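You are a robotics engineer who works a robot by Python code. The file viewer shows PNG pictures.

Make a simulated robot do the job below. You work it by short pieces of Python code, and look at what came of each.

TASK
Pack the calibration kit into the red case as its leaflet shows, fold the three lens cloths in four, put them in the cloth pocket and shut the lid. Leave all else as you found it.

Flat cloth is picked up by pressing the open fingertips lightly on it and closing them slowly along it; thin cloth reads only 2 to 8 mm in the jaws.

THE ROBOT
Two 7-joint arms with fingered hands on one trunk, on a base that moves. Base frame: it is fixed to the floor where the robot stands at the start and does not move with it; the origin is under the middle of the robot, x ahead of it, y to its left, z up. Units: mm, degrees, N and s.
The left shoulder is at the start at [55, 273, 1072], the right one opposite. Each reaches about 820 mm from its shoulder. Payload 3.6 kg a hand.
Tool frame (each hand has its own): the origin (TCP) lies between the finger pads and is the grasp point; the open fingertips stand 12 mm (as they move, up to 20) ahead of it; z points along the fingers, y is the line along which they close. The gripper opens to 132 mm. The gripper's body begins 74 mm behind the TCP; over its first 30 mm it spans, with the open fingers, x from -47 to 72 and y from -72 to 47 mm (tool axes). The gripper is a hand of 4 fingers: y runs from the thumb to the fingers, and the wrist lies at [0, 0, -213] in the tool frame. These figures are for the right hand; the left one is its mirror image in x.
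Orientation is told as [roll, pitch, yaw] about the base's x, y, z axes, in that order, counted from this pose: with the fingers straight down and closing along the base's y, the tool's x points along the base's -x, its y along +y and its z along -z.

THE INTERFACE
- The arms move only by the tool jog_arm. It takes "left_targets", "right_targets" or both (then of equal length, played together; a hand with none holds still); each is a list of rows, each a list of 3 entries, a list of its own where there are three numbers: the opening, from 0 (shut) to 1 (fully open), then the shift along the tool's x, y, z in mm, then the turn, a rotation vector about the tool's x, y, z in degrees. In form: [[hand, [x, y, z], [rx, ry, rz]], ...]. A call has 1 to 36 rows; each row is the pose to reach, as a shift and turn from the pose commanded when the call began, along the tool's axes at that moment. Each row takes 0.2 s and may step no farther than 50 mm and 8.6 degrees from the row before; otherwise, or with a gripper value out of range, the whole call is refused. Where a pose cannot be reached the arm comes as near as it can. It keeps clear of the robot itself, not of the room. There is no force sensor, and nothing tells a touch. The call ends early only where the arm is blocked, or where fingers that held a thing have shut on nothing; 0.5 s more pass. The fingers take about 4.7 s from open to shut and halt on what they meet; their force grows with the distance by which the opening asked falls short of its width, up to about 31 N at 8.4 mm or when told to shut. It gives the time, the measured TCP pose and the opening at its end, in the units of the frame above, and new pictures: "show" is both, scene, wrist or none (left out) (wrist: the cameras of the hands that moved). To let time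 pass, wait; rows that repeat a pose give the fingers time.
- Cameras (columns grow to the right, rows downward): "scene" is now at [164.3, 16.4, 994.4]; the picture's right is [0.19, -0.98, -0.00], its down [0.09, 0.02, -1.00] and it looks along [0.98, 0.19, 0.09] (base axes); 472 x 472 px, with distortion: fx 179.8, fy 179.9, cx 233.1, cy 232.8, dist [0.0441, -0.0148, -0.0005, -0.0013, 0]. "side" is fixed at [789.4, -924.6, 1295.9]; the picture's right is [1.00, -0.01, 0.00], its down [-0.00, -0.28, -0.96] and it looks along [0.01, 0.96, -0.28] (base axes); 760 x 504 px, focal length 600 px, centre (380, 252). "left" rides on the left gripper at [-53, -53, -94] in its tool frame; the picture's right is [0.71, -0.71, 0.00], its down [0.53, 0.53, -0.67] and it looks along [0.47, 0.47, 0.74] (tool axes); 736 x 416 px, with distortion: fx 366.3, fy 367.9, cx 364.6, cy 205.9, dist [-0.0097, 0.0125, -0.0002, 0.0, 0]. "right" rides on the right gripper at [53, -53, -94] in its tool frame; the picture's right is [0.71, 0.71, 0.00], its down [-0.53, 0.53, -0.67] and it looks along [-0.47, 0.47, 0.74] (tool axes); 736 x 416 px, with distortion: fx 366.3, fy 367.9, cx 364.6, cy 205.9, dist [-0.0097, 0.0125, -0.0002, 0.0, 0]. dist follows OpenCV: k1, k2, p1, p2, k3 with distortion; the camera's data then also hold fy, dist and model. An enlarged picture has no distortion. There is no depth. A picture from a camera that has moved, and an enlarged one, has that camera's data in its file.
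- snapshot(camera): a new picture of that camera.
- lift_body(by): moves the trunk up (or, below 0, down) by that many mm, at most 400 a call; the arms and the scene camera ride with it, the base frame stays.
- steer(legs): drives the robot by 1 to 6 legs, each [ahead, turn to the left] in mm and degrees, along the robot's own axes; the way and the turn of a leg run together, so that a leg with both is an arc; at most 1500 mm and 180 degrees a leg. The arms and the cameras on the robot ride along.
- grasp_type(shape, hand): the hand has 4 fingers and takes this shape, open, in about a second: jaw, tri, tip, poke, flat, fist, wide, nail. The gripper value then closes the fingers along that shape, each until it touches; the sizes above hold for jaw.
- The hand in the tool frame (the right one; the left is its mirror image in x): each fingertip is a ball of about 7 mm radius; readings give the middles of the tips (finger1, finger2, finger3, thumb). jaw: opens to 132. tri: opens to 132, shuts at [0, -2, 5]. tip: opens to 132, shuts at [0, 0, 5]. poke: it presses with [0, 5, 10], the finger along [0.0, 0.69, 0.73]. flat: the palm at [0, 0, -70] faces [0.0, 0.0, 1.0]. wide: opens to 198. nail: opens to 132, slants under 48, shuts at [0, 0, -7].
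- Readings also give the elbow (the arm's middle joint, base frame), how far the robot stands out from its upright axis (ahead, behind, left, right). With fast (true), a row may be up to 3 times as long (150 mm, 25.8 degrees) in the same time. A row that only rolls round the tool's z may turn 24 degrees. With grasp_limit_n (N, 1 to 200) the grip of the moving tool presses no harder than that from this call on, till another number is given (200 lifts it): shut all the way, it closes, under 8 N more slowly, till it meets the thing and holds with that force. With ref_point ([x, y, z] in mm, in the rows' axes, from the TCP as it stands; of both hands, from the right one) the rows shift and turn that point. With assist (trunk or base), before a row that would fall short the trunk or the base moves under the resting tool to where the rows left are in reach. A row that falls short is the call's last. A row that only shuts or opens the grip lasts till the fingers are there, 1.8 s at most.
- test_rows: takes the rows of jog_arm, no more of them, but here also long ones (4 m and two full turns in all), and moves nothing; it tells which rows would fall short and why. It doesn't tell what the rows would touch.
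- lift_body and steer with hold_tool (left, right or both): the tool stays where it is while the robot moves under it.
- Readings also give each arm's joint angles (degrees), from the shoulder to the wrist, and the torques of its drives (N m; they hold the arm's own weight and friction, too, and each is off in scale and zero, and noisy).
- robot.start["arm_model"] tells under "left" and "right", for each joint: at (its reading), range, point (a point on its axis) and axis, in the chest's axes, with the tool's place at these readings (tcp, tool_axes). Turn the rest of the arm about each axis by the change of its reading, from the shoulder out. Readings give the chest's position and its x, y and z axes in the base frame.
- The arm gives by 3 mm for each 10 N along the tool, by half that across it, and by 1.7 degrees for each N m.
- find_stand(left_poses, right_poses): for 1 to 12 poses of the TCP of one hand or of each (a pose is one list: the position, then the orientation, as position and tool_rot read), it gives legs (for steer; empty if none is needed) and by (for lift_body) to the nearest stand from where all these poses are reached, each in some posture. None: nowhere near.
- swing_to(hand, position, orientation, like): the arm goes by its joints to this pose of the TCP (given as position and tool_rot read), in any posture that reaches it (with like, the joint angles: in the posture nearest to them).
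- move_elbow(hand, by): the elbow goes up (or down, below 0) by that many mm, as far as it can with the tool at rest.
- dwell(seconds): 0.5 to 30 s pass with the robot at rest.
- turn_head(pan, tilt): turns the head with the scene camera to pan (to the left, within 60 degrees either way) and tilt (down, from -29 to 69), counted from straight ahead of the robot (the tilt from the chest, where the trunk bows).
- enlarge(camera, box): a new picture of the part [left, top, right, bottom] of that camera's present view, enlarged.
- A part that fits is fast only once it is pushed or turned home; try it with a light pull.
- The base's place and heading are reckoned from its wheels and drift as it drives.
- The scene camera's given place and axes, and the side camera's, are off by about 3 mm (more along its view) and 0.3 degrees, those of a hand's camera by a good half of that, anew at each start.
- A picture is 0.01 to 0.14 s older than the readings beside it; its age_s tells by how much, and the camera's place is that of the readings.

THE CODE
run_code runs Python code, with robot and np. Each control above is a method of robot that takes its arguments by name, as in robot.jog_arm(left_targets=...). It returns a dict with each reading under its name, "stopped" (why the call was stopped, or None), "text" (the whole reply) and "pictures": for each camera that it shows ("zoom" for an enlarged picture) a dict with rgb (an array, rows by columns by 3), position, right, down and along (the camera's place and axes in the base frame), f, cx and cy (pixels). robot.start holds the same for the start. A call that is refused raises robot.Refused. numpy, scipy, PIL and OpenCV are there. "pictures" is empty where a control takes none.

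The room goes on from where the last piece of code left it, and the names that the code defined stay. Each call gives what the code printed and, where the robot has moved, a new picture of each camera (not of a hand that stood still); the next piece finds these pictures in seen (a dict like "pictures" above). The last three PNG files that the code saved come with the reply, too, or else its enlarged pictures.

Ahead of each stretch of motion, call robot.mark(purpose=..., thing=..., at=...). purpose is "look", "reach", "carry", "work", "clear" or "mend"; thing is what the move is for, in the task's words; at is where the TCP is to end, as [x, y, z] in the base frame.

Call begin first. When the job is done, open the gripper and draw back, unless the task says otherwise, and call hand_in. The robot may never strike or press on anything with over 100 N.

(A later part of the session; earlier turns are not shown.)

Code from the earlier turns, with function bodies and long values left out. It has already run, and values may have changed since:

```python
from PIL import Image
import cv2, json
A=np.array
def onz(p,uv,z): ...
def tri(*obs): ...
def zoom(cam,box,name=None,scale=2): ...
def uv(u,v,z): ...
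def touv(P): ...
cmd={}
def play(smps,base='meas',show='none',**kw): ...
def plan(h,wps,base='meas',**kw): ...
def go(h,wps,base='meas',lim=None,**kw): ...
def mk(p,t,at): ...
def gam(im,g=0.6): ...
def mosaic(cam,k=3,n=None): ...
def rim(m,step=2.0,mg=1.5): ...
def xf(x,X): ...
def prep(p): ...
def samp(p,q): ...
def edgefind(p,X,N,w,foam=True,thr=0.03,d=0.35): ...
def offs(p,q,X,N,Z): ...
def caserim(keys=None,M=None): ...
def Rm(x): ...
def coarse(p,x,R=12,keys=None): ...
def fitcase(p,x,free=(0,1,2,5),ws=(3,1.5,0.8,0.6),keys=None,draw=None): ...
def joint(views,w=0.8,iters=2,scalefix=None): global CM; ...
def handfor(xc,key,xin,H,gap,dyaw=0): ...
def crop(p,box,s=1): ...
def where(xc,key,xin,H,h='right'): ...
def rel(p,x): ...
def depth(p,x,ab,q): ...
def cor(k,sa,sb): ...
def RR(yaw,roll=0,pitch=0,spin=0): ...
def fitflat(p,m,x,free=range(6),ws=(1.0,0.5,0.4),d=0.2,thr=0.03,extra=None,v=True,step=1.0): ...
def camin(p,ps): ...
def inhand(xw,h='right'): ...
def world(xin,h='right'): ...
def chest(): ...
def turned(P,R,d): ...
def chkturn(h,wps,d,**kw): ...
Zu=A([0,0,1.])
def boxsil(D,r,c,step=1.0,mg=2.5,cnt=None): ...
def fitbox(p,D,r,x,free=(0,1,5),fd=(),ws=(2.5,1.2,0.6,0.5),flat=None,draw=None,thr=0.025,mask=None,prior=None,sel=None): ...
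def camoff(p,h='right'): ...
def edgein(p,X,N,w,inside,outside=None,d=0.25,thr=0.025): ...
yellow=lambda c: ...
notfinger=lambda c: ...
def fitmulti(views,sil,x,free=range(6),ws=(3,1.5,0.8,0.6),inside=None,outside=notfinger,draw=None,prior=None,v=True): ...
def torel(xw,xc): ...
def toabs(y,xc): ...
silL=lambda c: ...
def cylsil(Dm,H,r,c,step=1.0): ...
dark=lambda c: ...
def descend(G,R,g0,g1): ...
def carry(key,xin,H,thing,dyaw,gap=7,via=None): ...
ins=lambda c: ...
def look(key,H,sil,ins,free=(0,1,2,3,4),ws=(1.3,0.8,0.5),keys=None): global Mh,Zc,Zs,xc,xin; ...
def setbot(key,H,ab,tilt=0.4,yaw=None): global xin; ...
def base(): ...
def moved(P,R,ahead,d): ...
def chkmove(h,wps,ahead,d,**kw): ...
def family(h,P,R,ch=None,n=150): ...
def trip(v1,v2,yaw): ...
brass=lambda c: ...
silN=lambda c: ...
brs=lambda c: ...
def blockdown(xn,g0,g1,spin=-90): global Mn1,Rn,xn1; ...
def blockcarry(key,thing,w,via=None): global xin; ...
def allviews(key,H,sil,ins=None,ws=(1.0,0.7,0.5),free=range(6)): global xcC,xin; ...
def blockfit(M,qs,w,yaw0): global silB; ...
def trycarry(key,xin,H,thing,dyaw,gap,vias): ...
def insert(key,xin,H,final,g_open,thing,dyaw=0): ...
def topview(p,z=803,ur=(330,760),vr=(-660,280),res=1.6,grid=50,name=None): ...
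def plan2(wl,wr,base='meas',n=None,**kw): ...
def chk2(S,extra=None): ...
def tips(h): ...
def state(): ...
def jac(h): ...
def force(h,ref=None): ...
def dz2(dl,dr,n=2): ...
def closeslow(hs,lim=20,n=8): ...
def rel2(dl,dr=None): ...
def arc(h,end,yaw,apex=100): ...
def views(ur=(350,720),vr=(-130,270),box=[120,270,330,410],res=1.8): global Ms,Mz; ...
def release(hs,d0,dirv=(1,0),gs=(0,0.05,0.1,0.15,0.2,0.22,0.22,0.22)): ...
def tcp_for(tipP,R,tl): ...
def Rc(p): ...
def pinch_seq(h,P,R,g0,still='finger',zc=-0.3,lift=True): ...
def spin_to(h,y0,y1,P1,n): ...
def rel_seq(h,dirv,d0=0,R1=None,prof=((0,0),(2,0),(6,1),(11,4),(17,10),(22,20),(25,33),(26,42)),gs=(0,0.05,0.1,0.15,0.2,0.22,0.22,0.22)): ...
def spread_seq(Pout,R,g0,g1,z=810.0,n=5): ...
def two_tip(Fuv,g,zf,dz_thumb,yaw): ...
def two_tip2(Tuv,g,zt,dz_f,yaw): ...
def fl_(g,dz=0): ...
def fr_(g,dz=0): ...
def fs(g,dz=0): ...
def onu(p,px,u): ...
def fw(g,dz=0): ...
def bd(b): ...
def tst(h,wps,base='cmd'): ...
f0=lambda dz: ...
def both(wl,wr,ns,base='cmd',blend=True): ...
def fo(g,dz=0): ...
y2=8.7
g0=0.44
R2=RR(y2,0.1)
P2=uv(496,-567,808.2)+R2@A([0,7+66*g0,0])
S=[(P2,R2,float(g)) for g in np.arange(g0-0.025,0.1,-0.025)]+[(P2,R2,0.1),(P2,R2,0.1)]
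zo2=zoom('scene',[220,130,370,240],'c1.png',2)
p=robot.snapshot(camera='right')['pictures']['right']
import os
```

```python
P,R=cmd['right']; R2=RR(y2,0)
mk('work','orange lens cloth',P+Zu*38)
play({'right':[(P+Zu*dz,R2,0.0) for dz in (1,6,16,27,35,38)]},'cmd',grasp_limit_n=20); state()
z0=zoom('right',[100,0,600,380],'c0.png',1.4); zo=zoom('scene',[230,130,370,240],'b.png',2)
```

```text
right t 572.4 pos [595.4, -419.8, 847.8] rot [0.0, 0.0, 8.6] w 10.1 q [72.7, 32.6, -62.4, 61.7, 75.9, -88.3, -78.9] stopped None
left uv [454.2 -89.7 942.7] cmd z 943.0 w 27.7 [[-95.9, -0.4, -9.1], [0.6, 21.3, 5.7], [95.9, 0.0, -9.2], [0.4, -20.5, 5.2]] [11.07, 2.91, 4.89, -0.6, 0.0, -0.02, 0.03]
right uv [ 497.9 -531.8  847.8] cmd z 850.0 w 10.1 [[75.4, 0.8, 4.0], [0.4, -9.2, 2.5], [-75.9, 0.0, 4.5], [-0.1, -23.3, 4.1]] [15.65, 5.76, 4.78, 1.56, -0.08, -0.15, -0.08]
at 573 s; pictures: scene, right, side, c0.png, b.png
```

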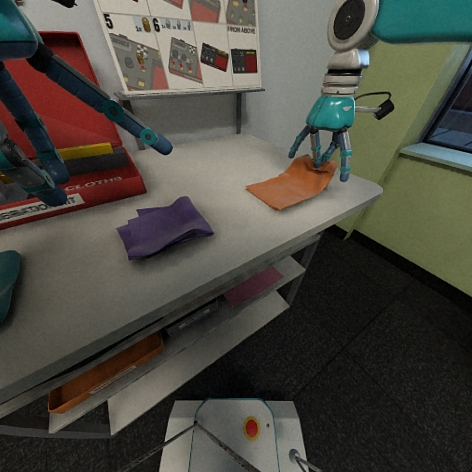

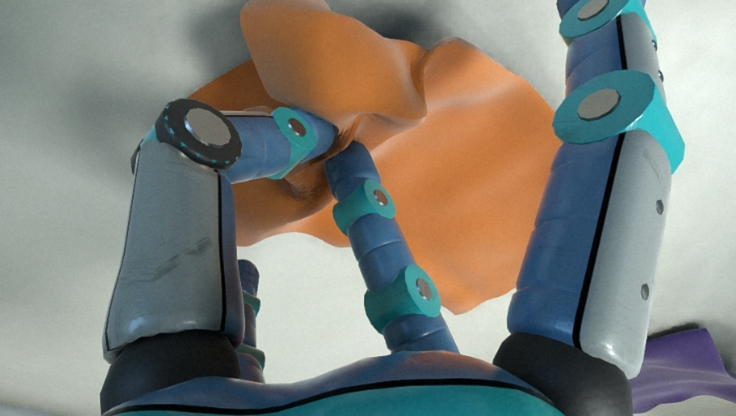

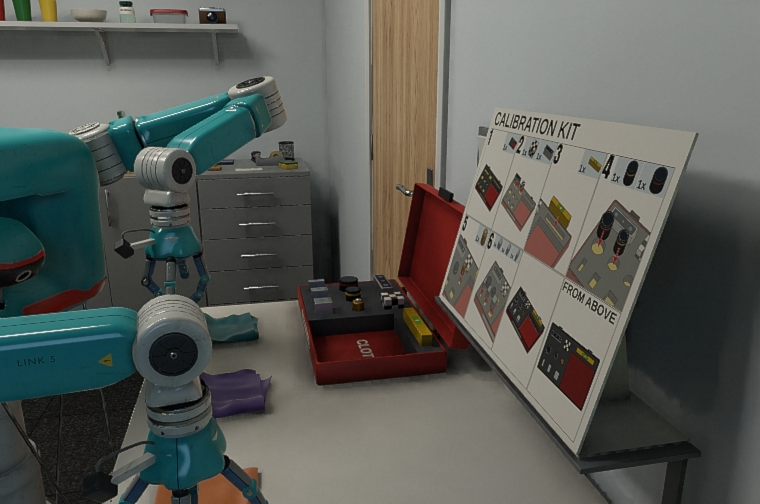

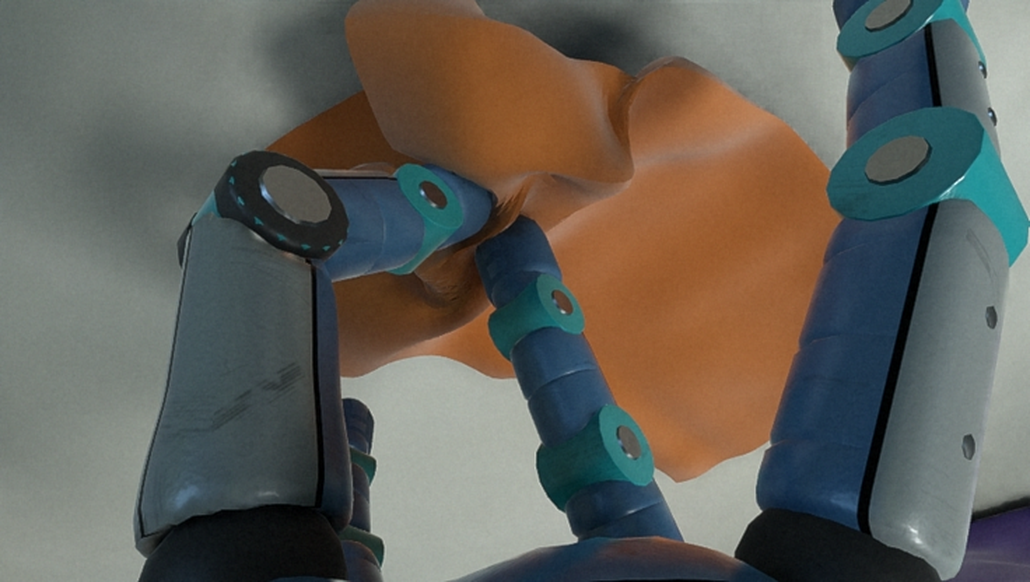

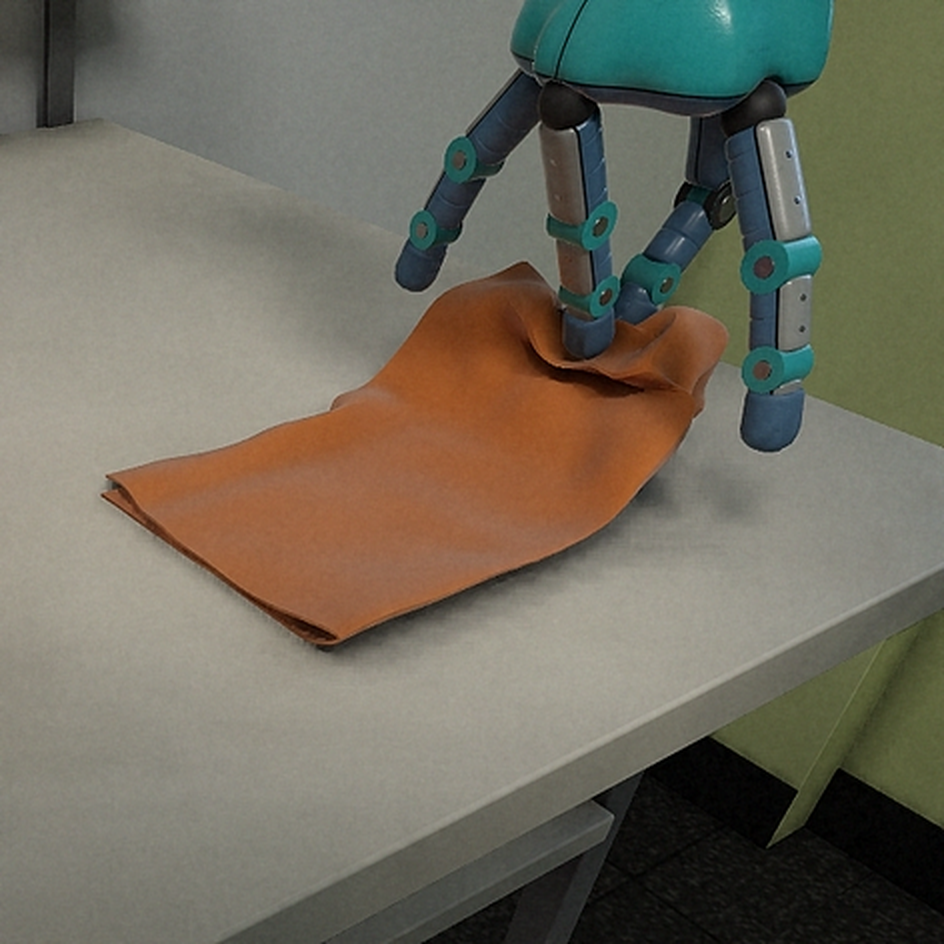

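```python
z0=zoom('right',[110,0,400,260],'c0.png',2)
p=robot.snapshot(camera='right')['pictures']['right']
Image.fromarray(np.hstack([topview(zo,z=805,ur=(420,620),vr=(-630,-320),res=2.6,grid=20),topview(p,z=803,ur=(420,620),vr=(-630,-320),res=2.6,grid=20)])).save('a.png')
```

```text
at 573 s; pictures: c0.png, a.png
```

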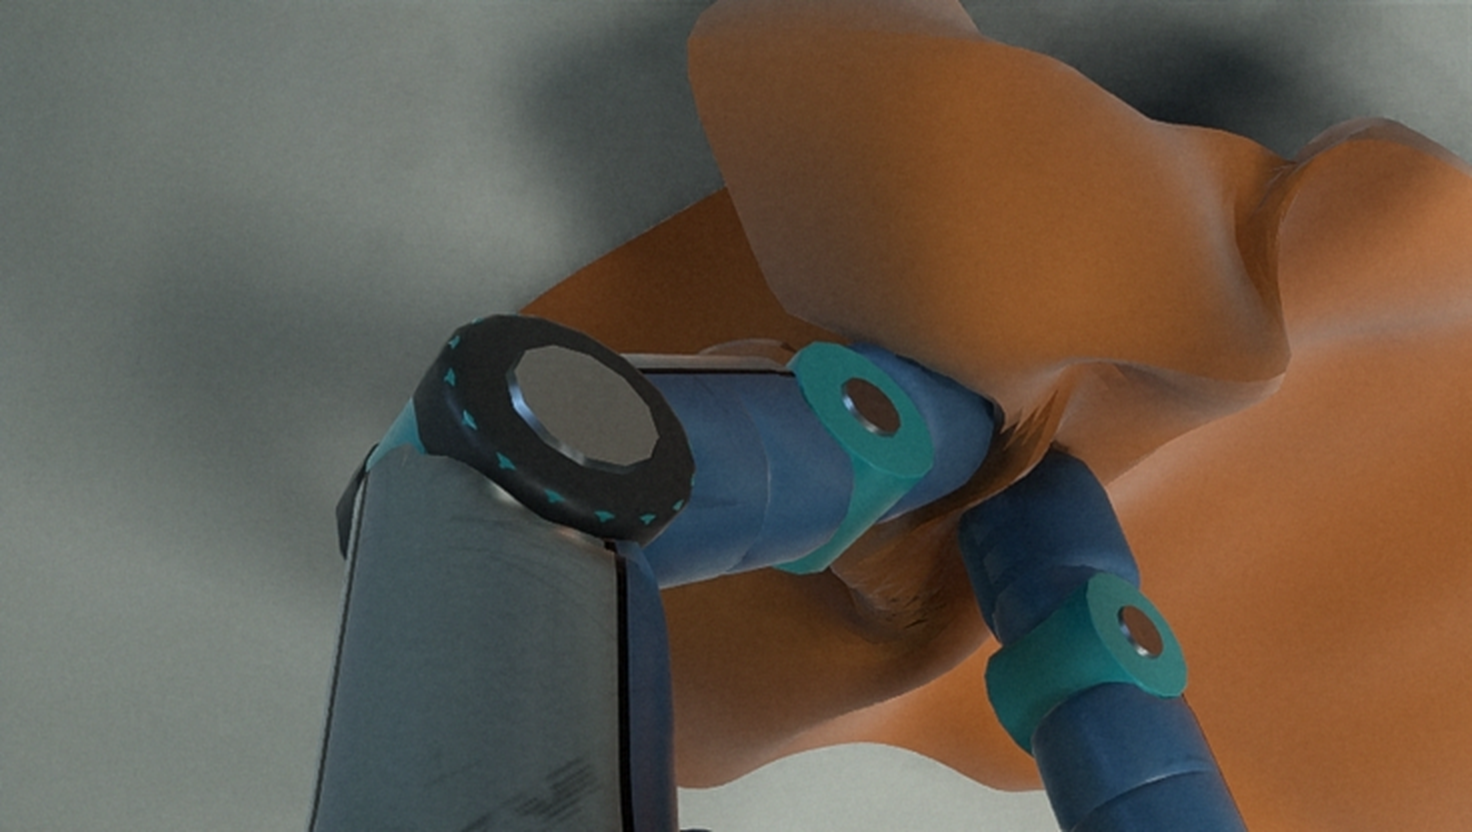

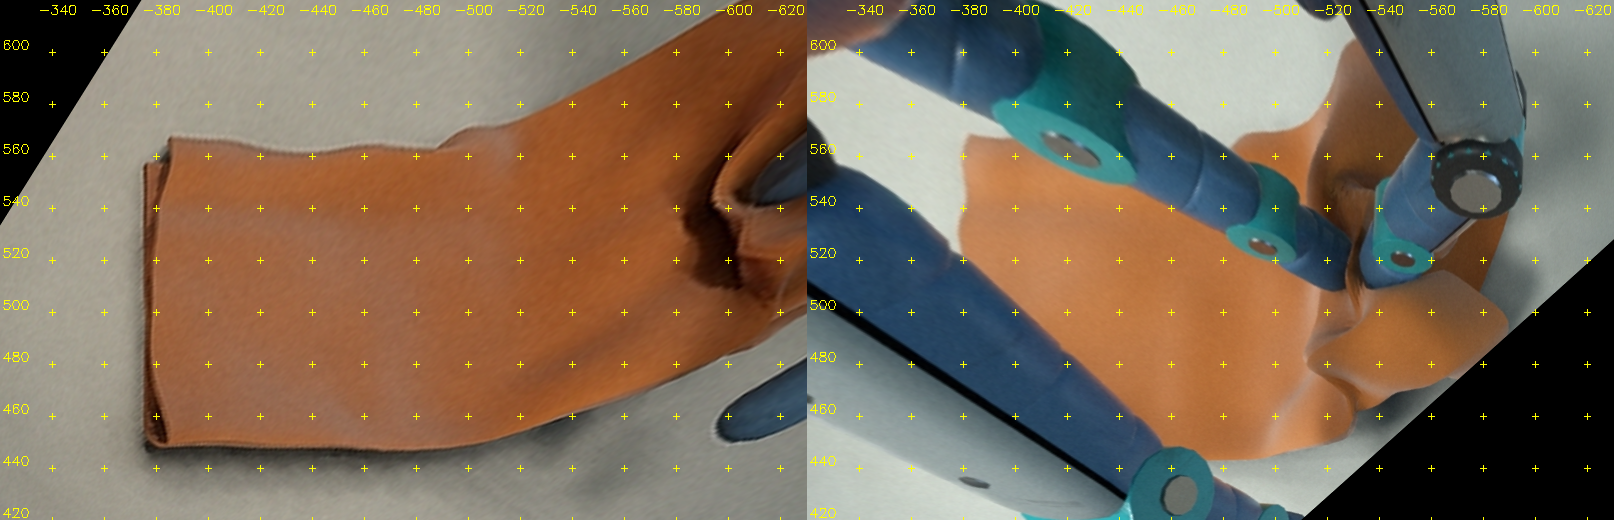

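```python
R3=RR(13.0,0)
w=[(uv(498,-513,862),RR(10,0),0),(uv(498,-485,869),RR(12,0),0),(uv(498,-459,864),R3,0),(uv(498,-440,853),R3,0),(uv(498,-429,843),R3,0)]
mk('work','orange lens cloth',w[-1][0])
go('right',w,base='cmd',v=18,blend=16); state()
views(ur=(380,640),vr=(-620,-300),box=[110,420,300,504],res=2.3); zz=zoom('scene',[230,140,340,230],'c0.png',2)
```

```text
right t 574.7 pos [575.1, -320.0, 840.8] rot [-0.1, 0.1, 13.0] w 10.1 q [71.9, 27.3, -63.9, 73.6, 73.4, -90.2, -66.8] stopped None
left uv [454.2 -89.7 942.7] cmd z 943.0 w 27.7 [[-95.9, -0.4, -9.1], [0.6, 21.3, 5.7], [95.9, 0.0, -9.2], [0.4, -20.5, 5.2]] [11.23, 2.89, 4.78, -0.97, 0.02, -0.04, 0.02]
right uv [ 498.3 -430.   840.8] cmd z 843.0 w 10.1 [[75.4, 0.8, 4.0], [0.4, -9.2, 2.5], [-75.6, 0.1, 4.0], [-0.1, -23.3, 4.1]] [14.55, 4.58, 5.02, 1.47, -0.14, -0.11, -0.06]
at 575 s; pictures: scene, right, side, b.png, a.png, c0.png
```

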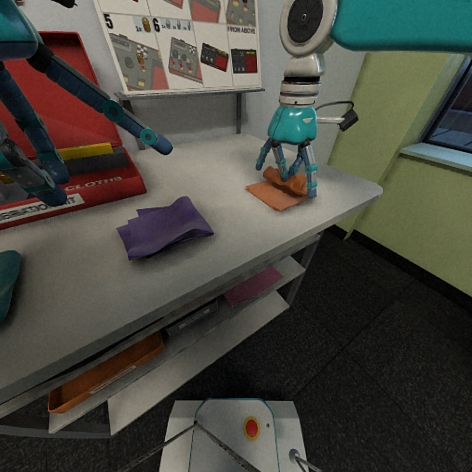

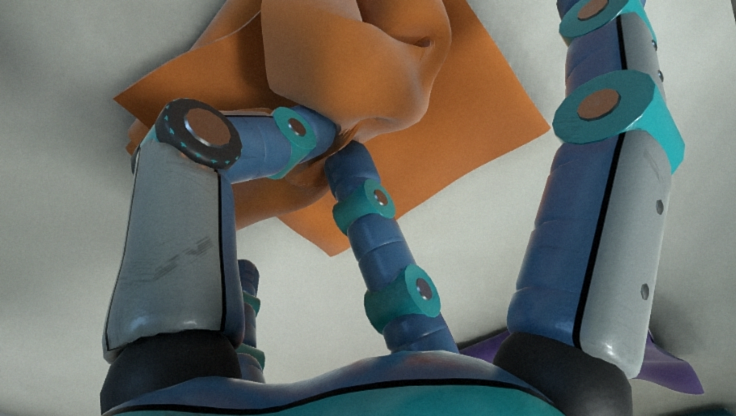

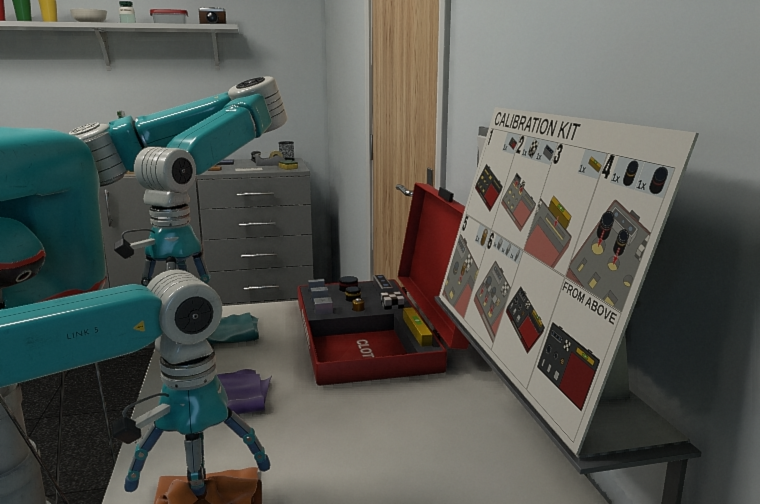

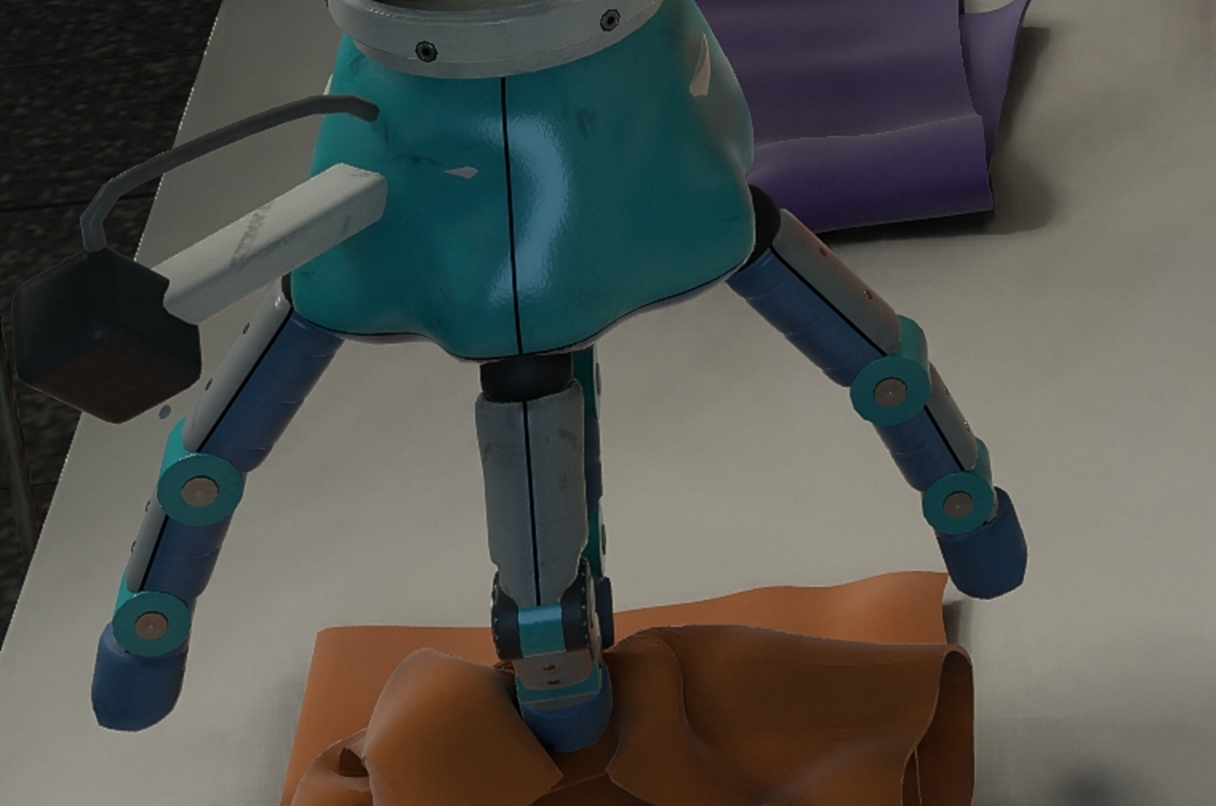

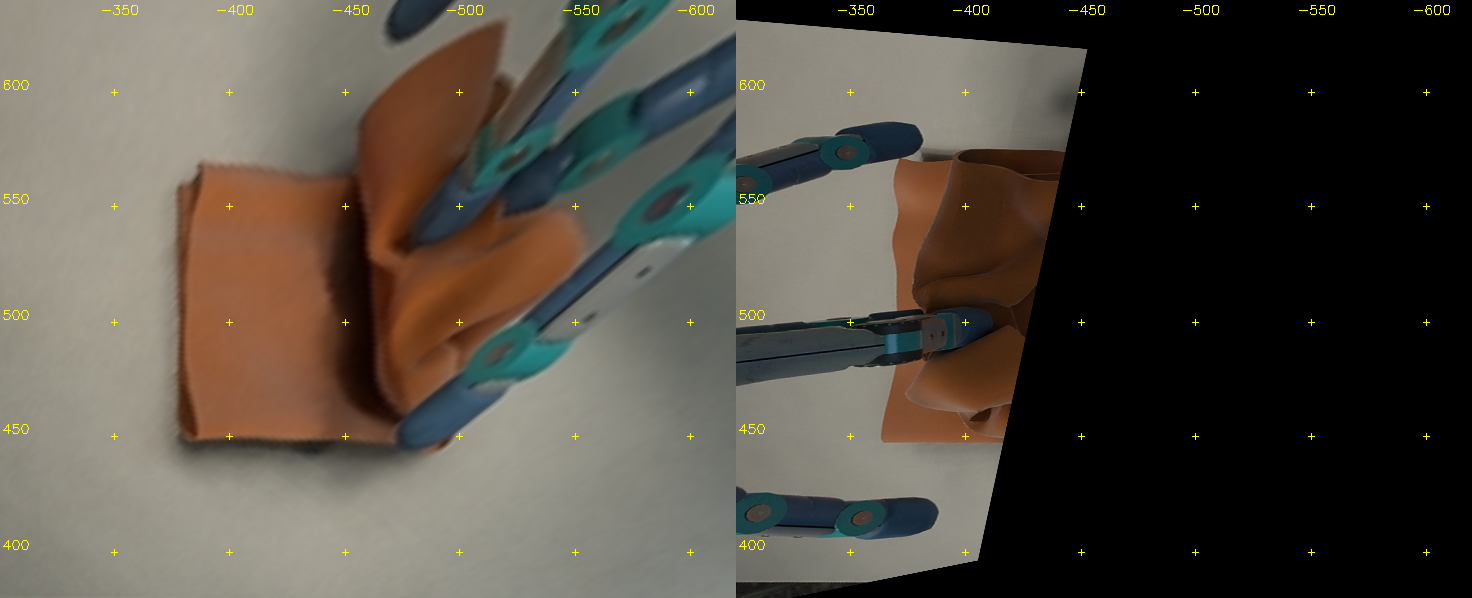

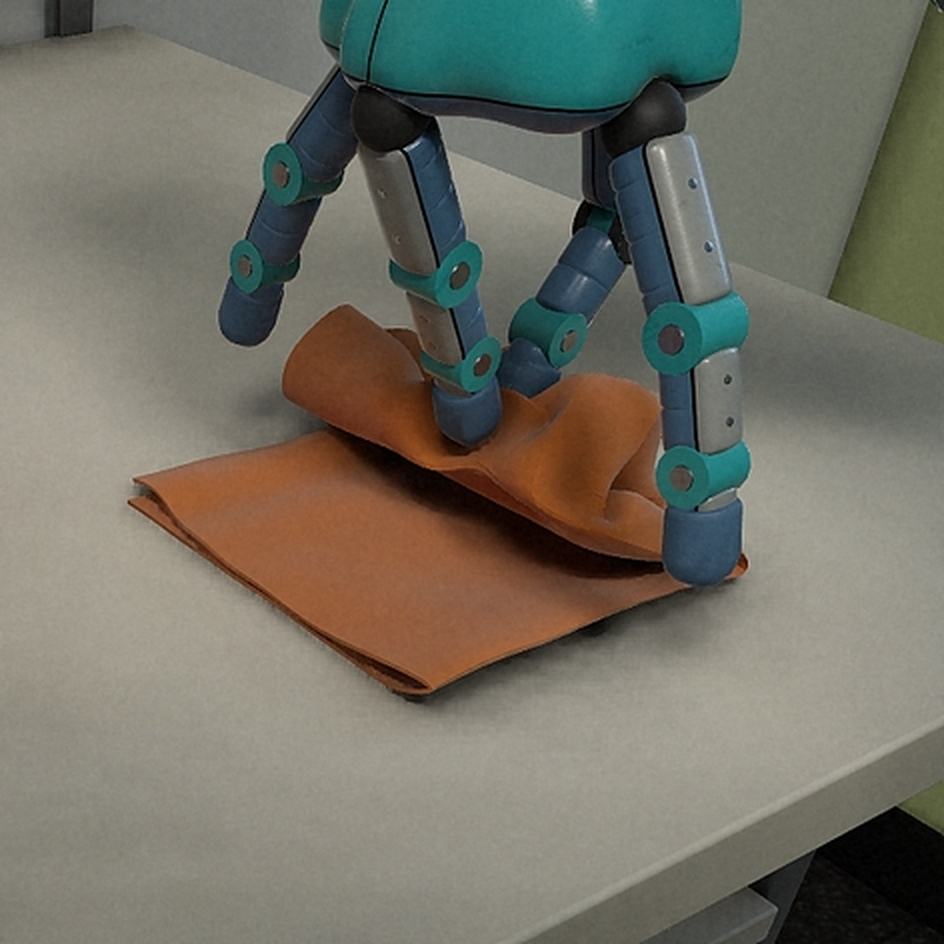

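```python
S=rel_seq('right',(0,1),0,None,prof=((3,0),(7,0),(12,0),(18,1),(26,4),(34,12),(39,25),(40,36)),gs=(0,0.05,0.1,0.15,0.2,0.24,0.26,0.26))
mk('clear','orange lens cloth',S[-1][0])
play({'right':S},'cmd'); state()
zz=zoom('scene',[230,140,340,230],'c0.png',2); z0=zoom('right',[100,0,560,260],'b.png',1.6)
p=robot.snapshot(camera='right')['pictures']['right']
Image.fromarray(np.hstack([topview(zz,z=810,ur=(420,620),vr=(-560,-340),res=3.4,grid=20),topview(p,z=810,ur=(420,620),vr=(-560,-340),res=3.4,grid=20)])).save('a.png')
```

```text
right t 576.8 pos [566.7, -280.8, 877.4] rot [-0.1, 0.0, 13.0] w 32.8 q [75.6, 25.9, -63.3, 78.3, 75.9, -93.8, -59.9] stopped None
left uv [454.1 -89.6 942.6] cmd z 943.0 w 27.7 [[-95.9, -0.4, -9.1], [0.6, 21.3, 5.7], [95.9, 0.0, -9.2], [0.4, -20.5, 5.2]] [11.57, 3.27, 4.99, -0.79, 0.05, -0.02, 0.01]
right uv [ 498.  -389.9  877.4] cmd z 879.0 w 32.8 [[95.4, 0.0, -8.1], [0.2, 22.9, 5.4], [-96.4, -0.3, -8.5], [0.2, -23.7, 5.2]] [14.14, 4.77, 5.37, 1.46, -0.05, -0.25, 0.0]
at 577 s; pictures: scene, right, side, c0.png, b.png, a.png
```

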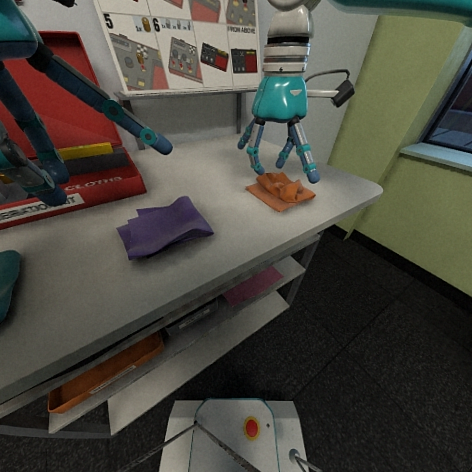

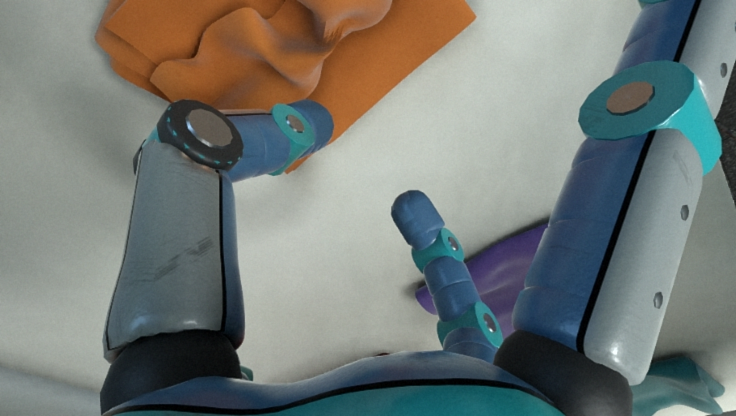

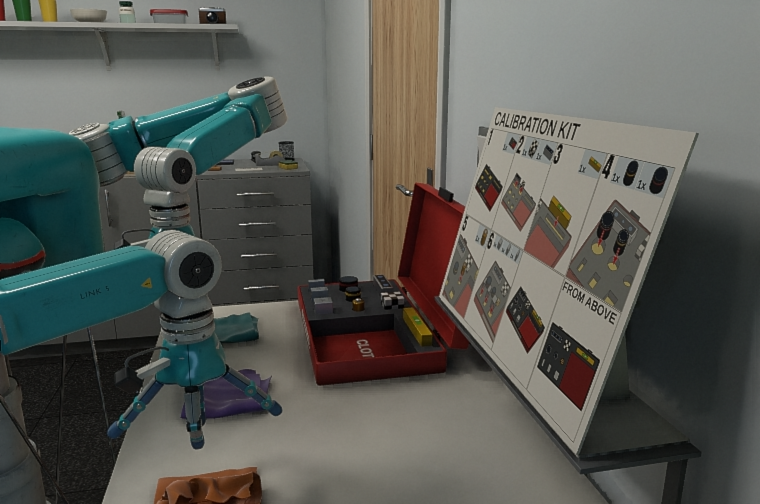

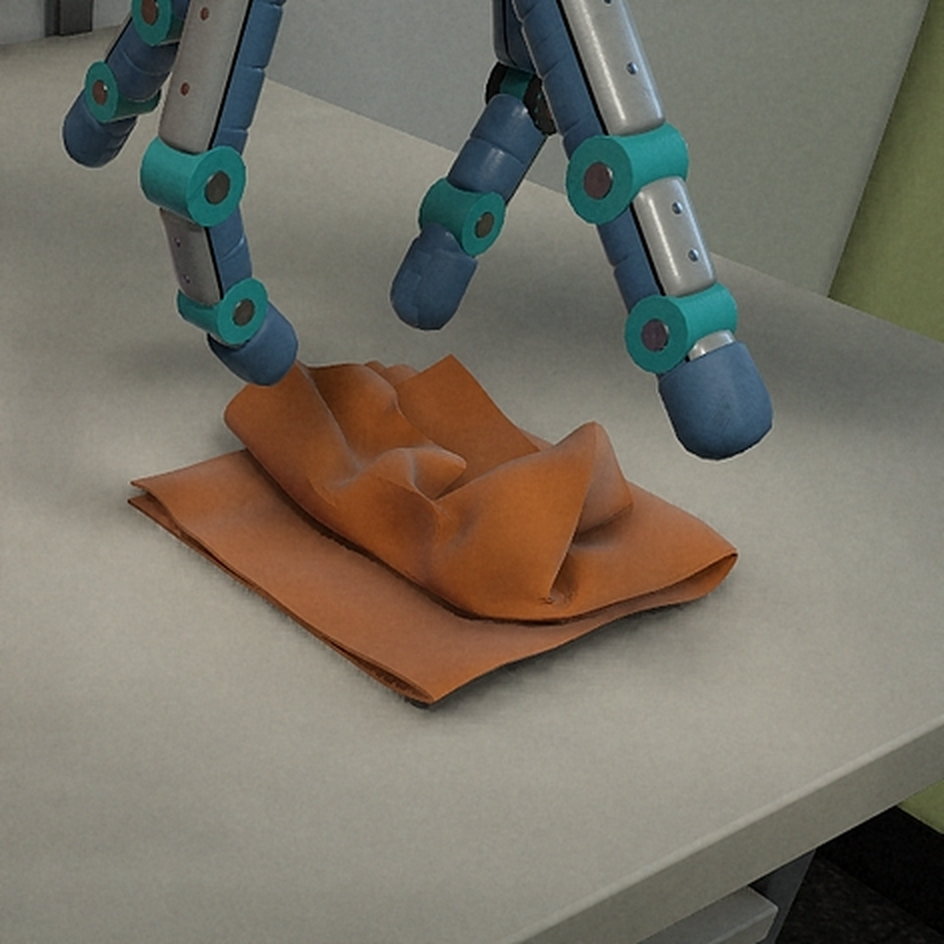

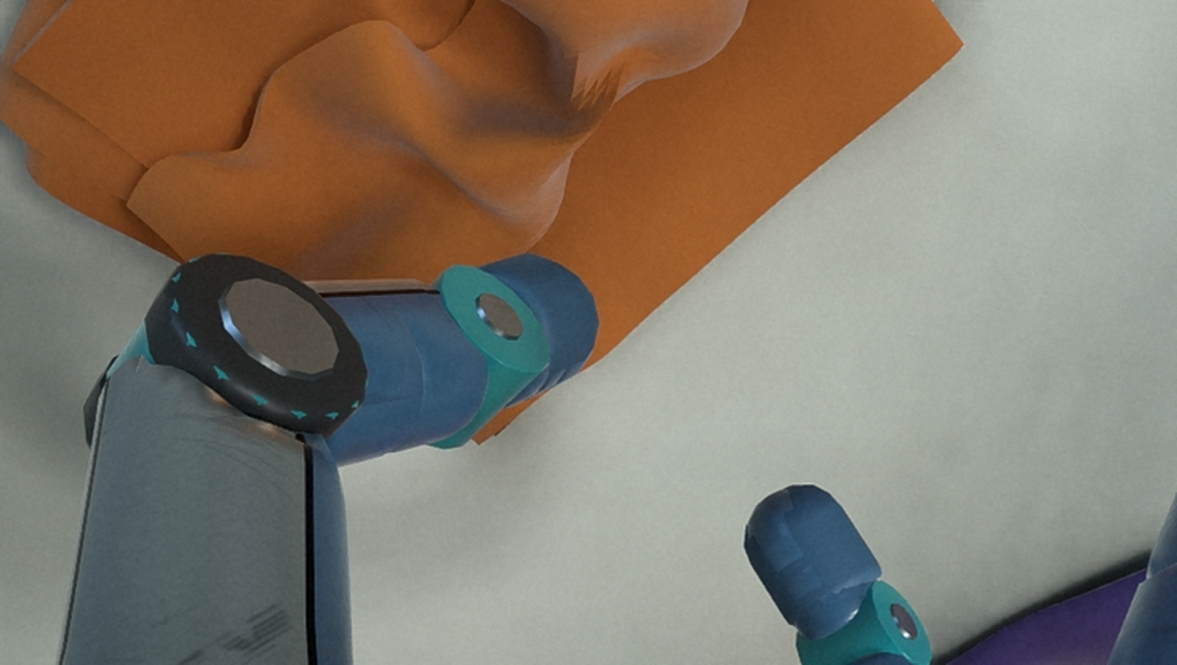

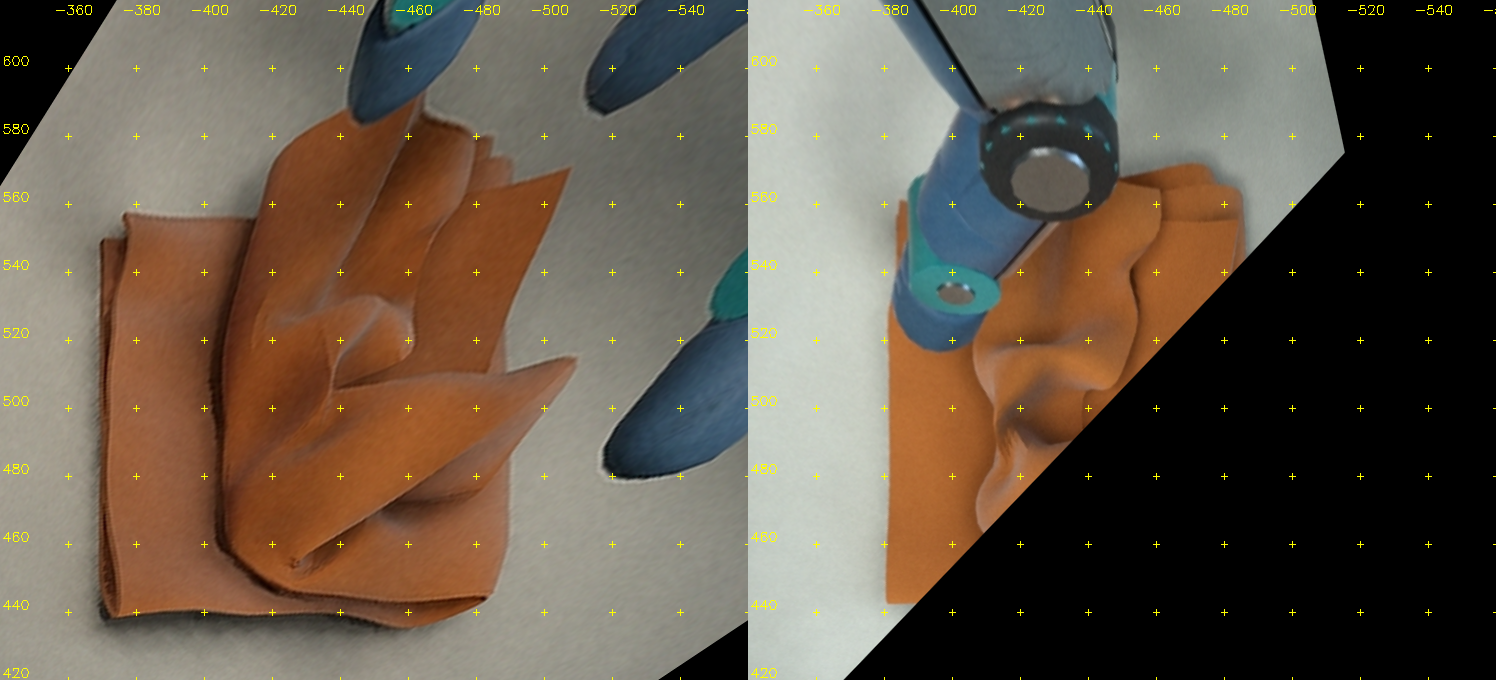

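```python
X,e=tri((zz,(450,355)),(z0,(15,70))); print(touv(X),e)
X,e=tri((zz,(132,483)),(z0,(478,444))); print(touv(X),e)
X,e=tri((zz,(430,703)),(z0,(963,44))); print(touv(X),e)
for px,z in (((737,555),808),((700,512),809),((633,488),809),((540,450),812),((540,450),818),((635,505),812),((597,423),835)): print(px,z,touv(onz(zz,px,z)).round(0))
zs=zoom('side',[140,450,280,504],'b.png',1.6)
```

```text
[ 545.68 -479.62  825.2 ] [np.float64(0.5), np.float64(0.5)]
[ 565.2  -382.87  804.4 ] [np.float64(0.1), np.float64(0.1)]
[ 442.99 -378.8   805.  ] [np.float64(0.6), np.float64(0.6)]
(737, 555) 808 [ 446. -486.  808.]
(700, 512) 809 [ 464. -494.  809.]
(633, 488) 809 [ 483. -490.  809.]
(540, 450) 812 [ 508. -480.  812.]
(540, 450) 818 [ 501. -470.  818.]
(635, 505) 812 [ 473. -478.  812.]
(597, 423) 835 [ 481. -464.  835.]
at 577 s; pictures: b.png
```

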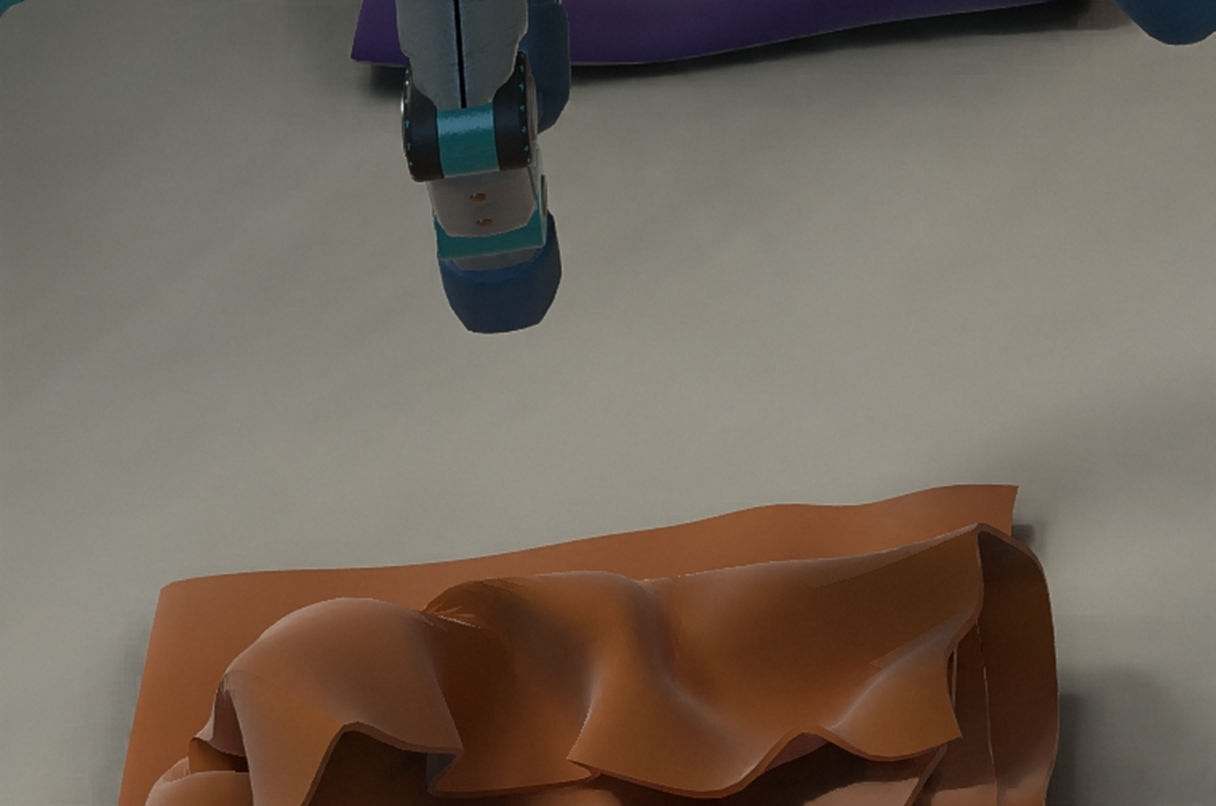

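```python
y3=11.5
def fw(g,dz=0,dv=0): return two_tip2((503,-487+dv),g,807+dz,2.0,y3)
g0=0.055
S=plan('right',[fw(0.1,58,10),fw(0.03,42,-30)],'cmd',n=9,blend=20)+[fw(0.03,30,-32),fw(g0,19,-29),fw(g0,12,-21),fw(g0,7,-11),fw(g0,3,-3),fw(g0,0,0)]
S2=[fw(g) for g in np.linspace(g0,0.88,21)[1:]]+[fw(0.88),fw(0.88,6),fw(0.88,20),fw(0.88,38),fw(0.88,50)]
mk('work','orange lens cloth',S2[-1][0])
play({'right':S},'cmd'); zz=zoom('scene',[230,140,340,230],'b.png',1.5); state()
```

```text
right t 580.1 pos [590.2, -366.1, 813.0] rot [5.5, -0.2, 11.5] w 7.6 q [69.1, 27.8, -61.1, 61.7, 76.2, -85.9, -79.0] stopped None
left uv [453.9 -89.5 942.8] cmd z 943.0 w 27.7 [[-95.9, -0.4, -9.1], [0.6, 21.3, 5.7], [95.9, 0.0, -9.2], [0.4, -20.5, 5.2]] [10.9, 2.69, 4.8, -0.82, -0.03, -0.05, 0.05]
right uv [ 503.7 -478.2  813. ] cmd z 813.0 w 7.6 [[91.5, -0.1, -6.6], [0.3, 10.4, 5.5], [-95.3, 0.5, -7.6], [-0.5, -9.7, 4.9]] [12.9, 3.68, 3.52, 2.58, 0.16, -0.07, -0.04]
at 580 s; pictures: scene, right, side, b.png
```

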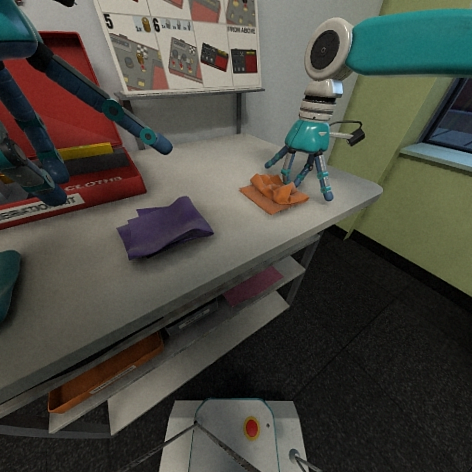

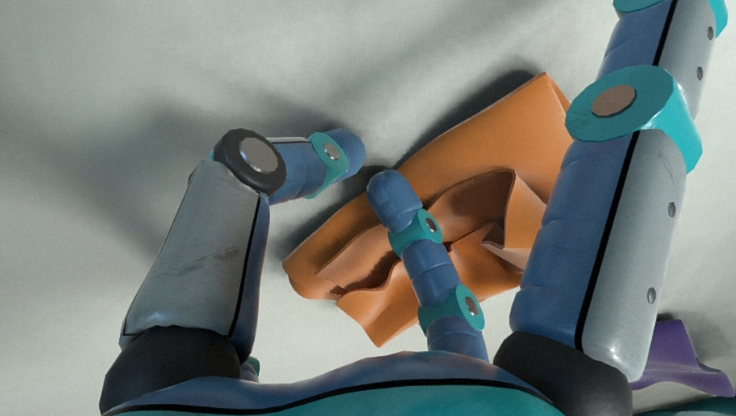

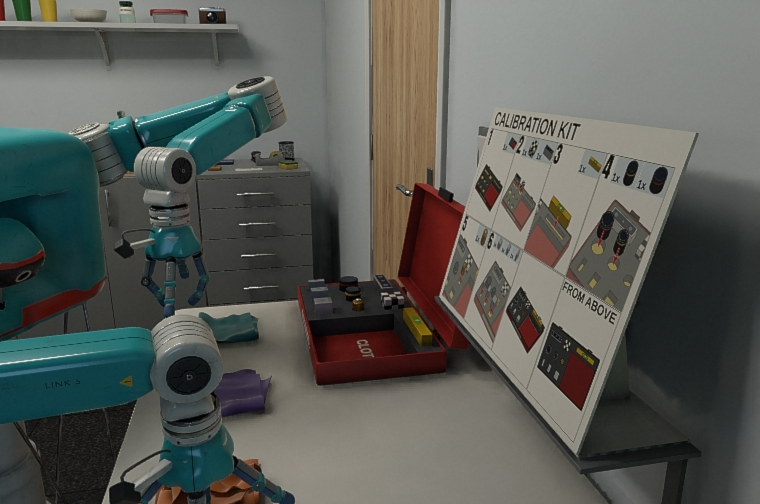

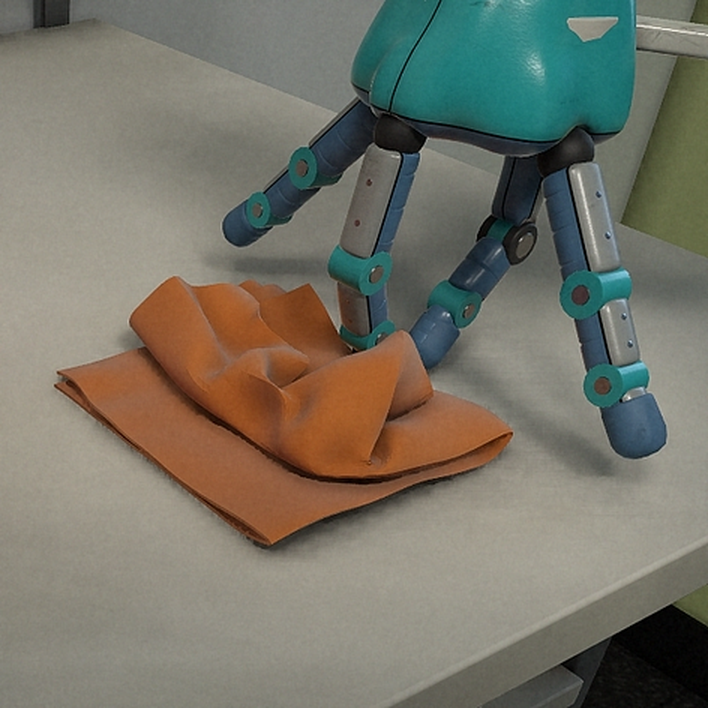

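```python
p=robot.snapshot(camera='right')['pictures']['right']
z0=zoom('right',[260,50,600,360],'c0.png',1.8)
im=topview(p,z=808,ur=(420,600),vr=(-520,-340),res=4.5,grid=20)
for t in tips('right'):
    t=touv(t); cv2.circle(im,(int((-340-t[1])*4.5),int((600-t[0])*4.5)),31,(0,255,0),1)
Image.fromarray(im).save('a.png')
zz=zoom('scene',[230,140,340,230],'b.png',2)
```

```text
at 580 s; pictures: c0.png, a.png, b.png
```

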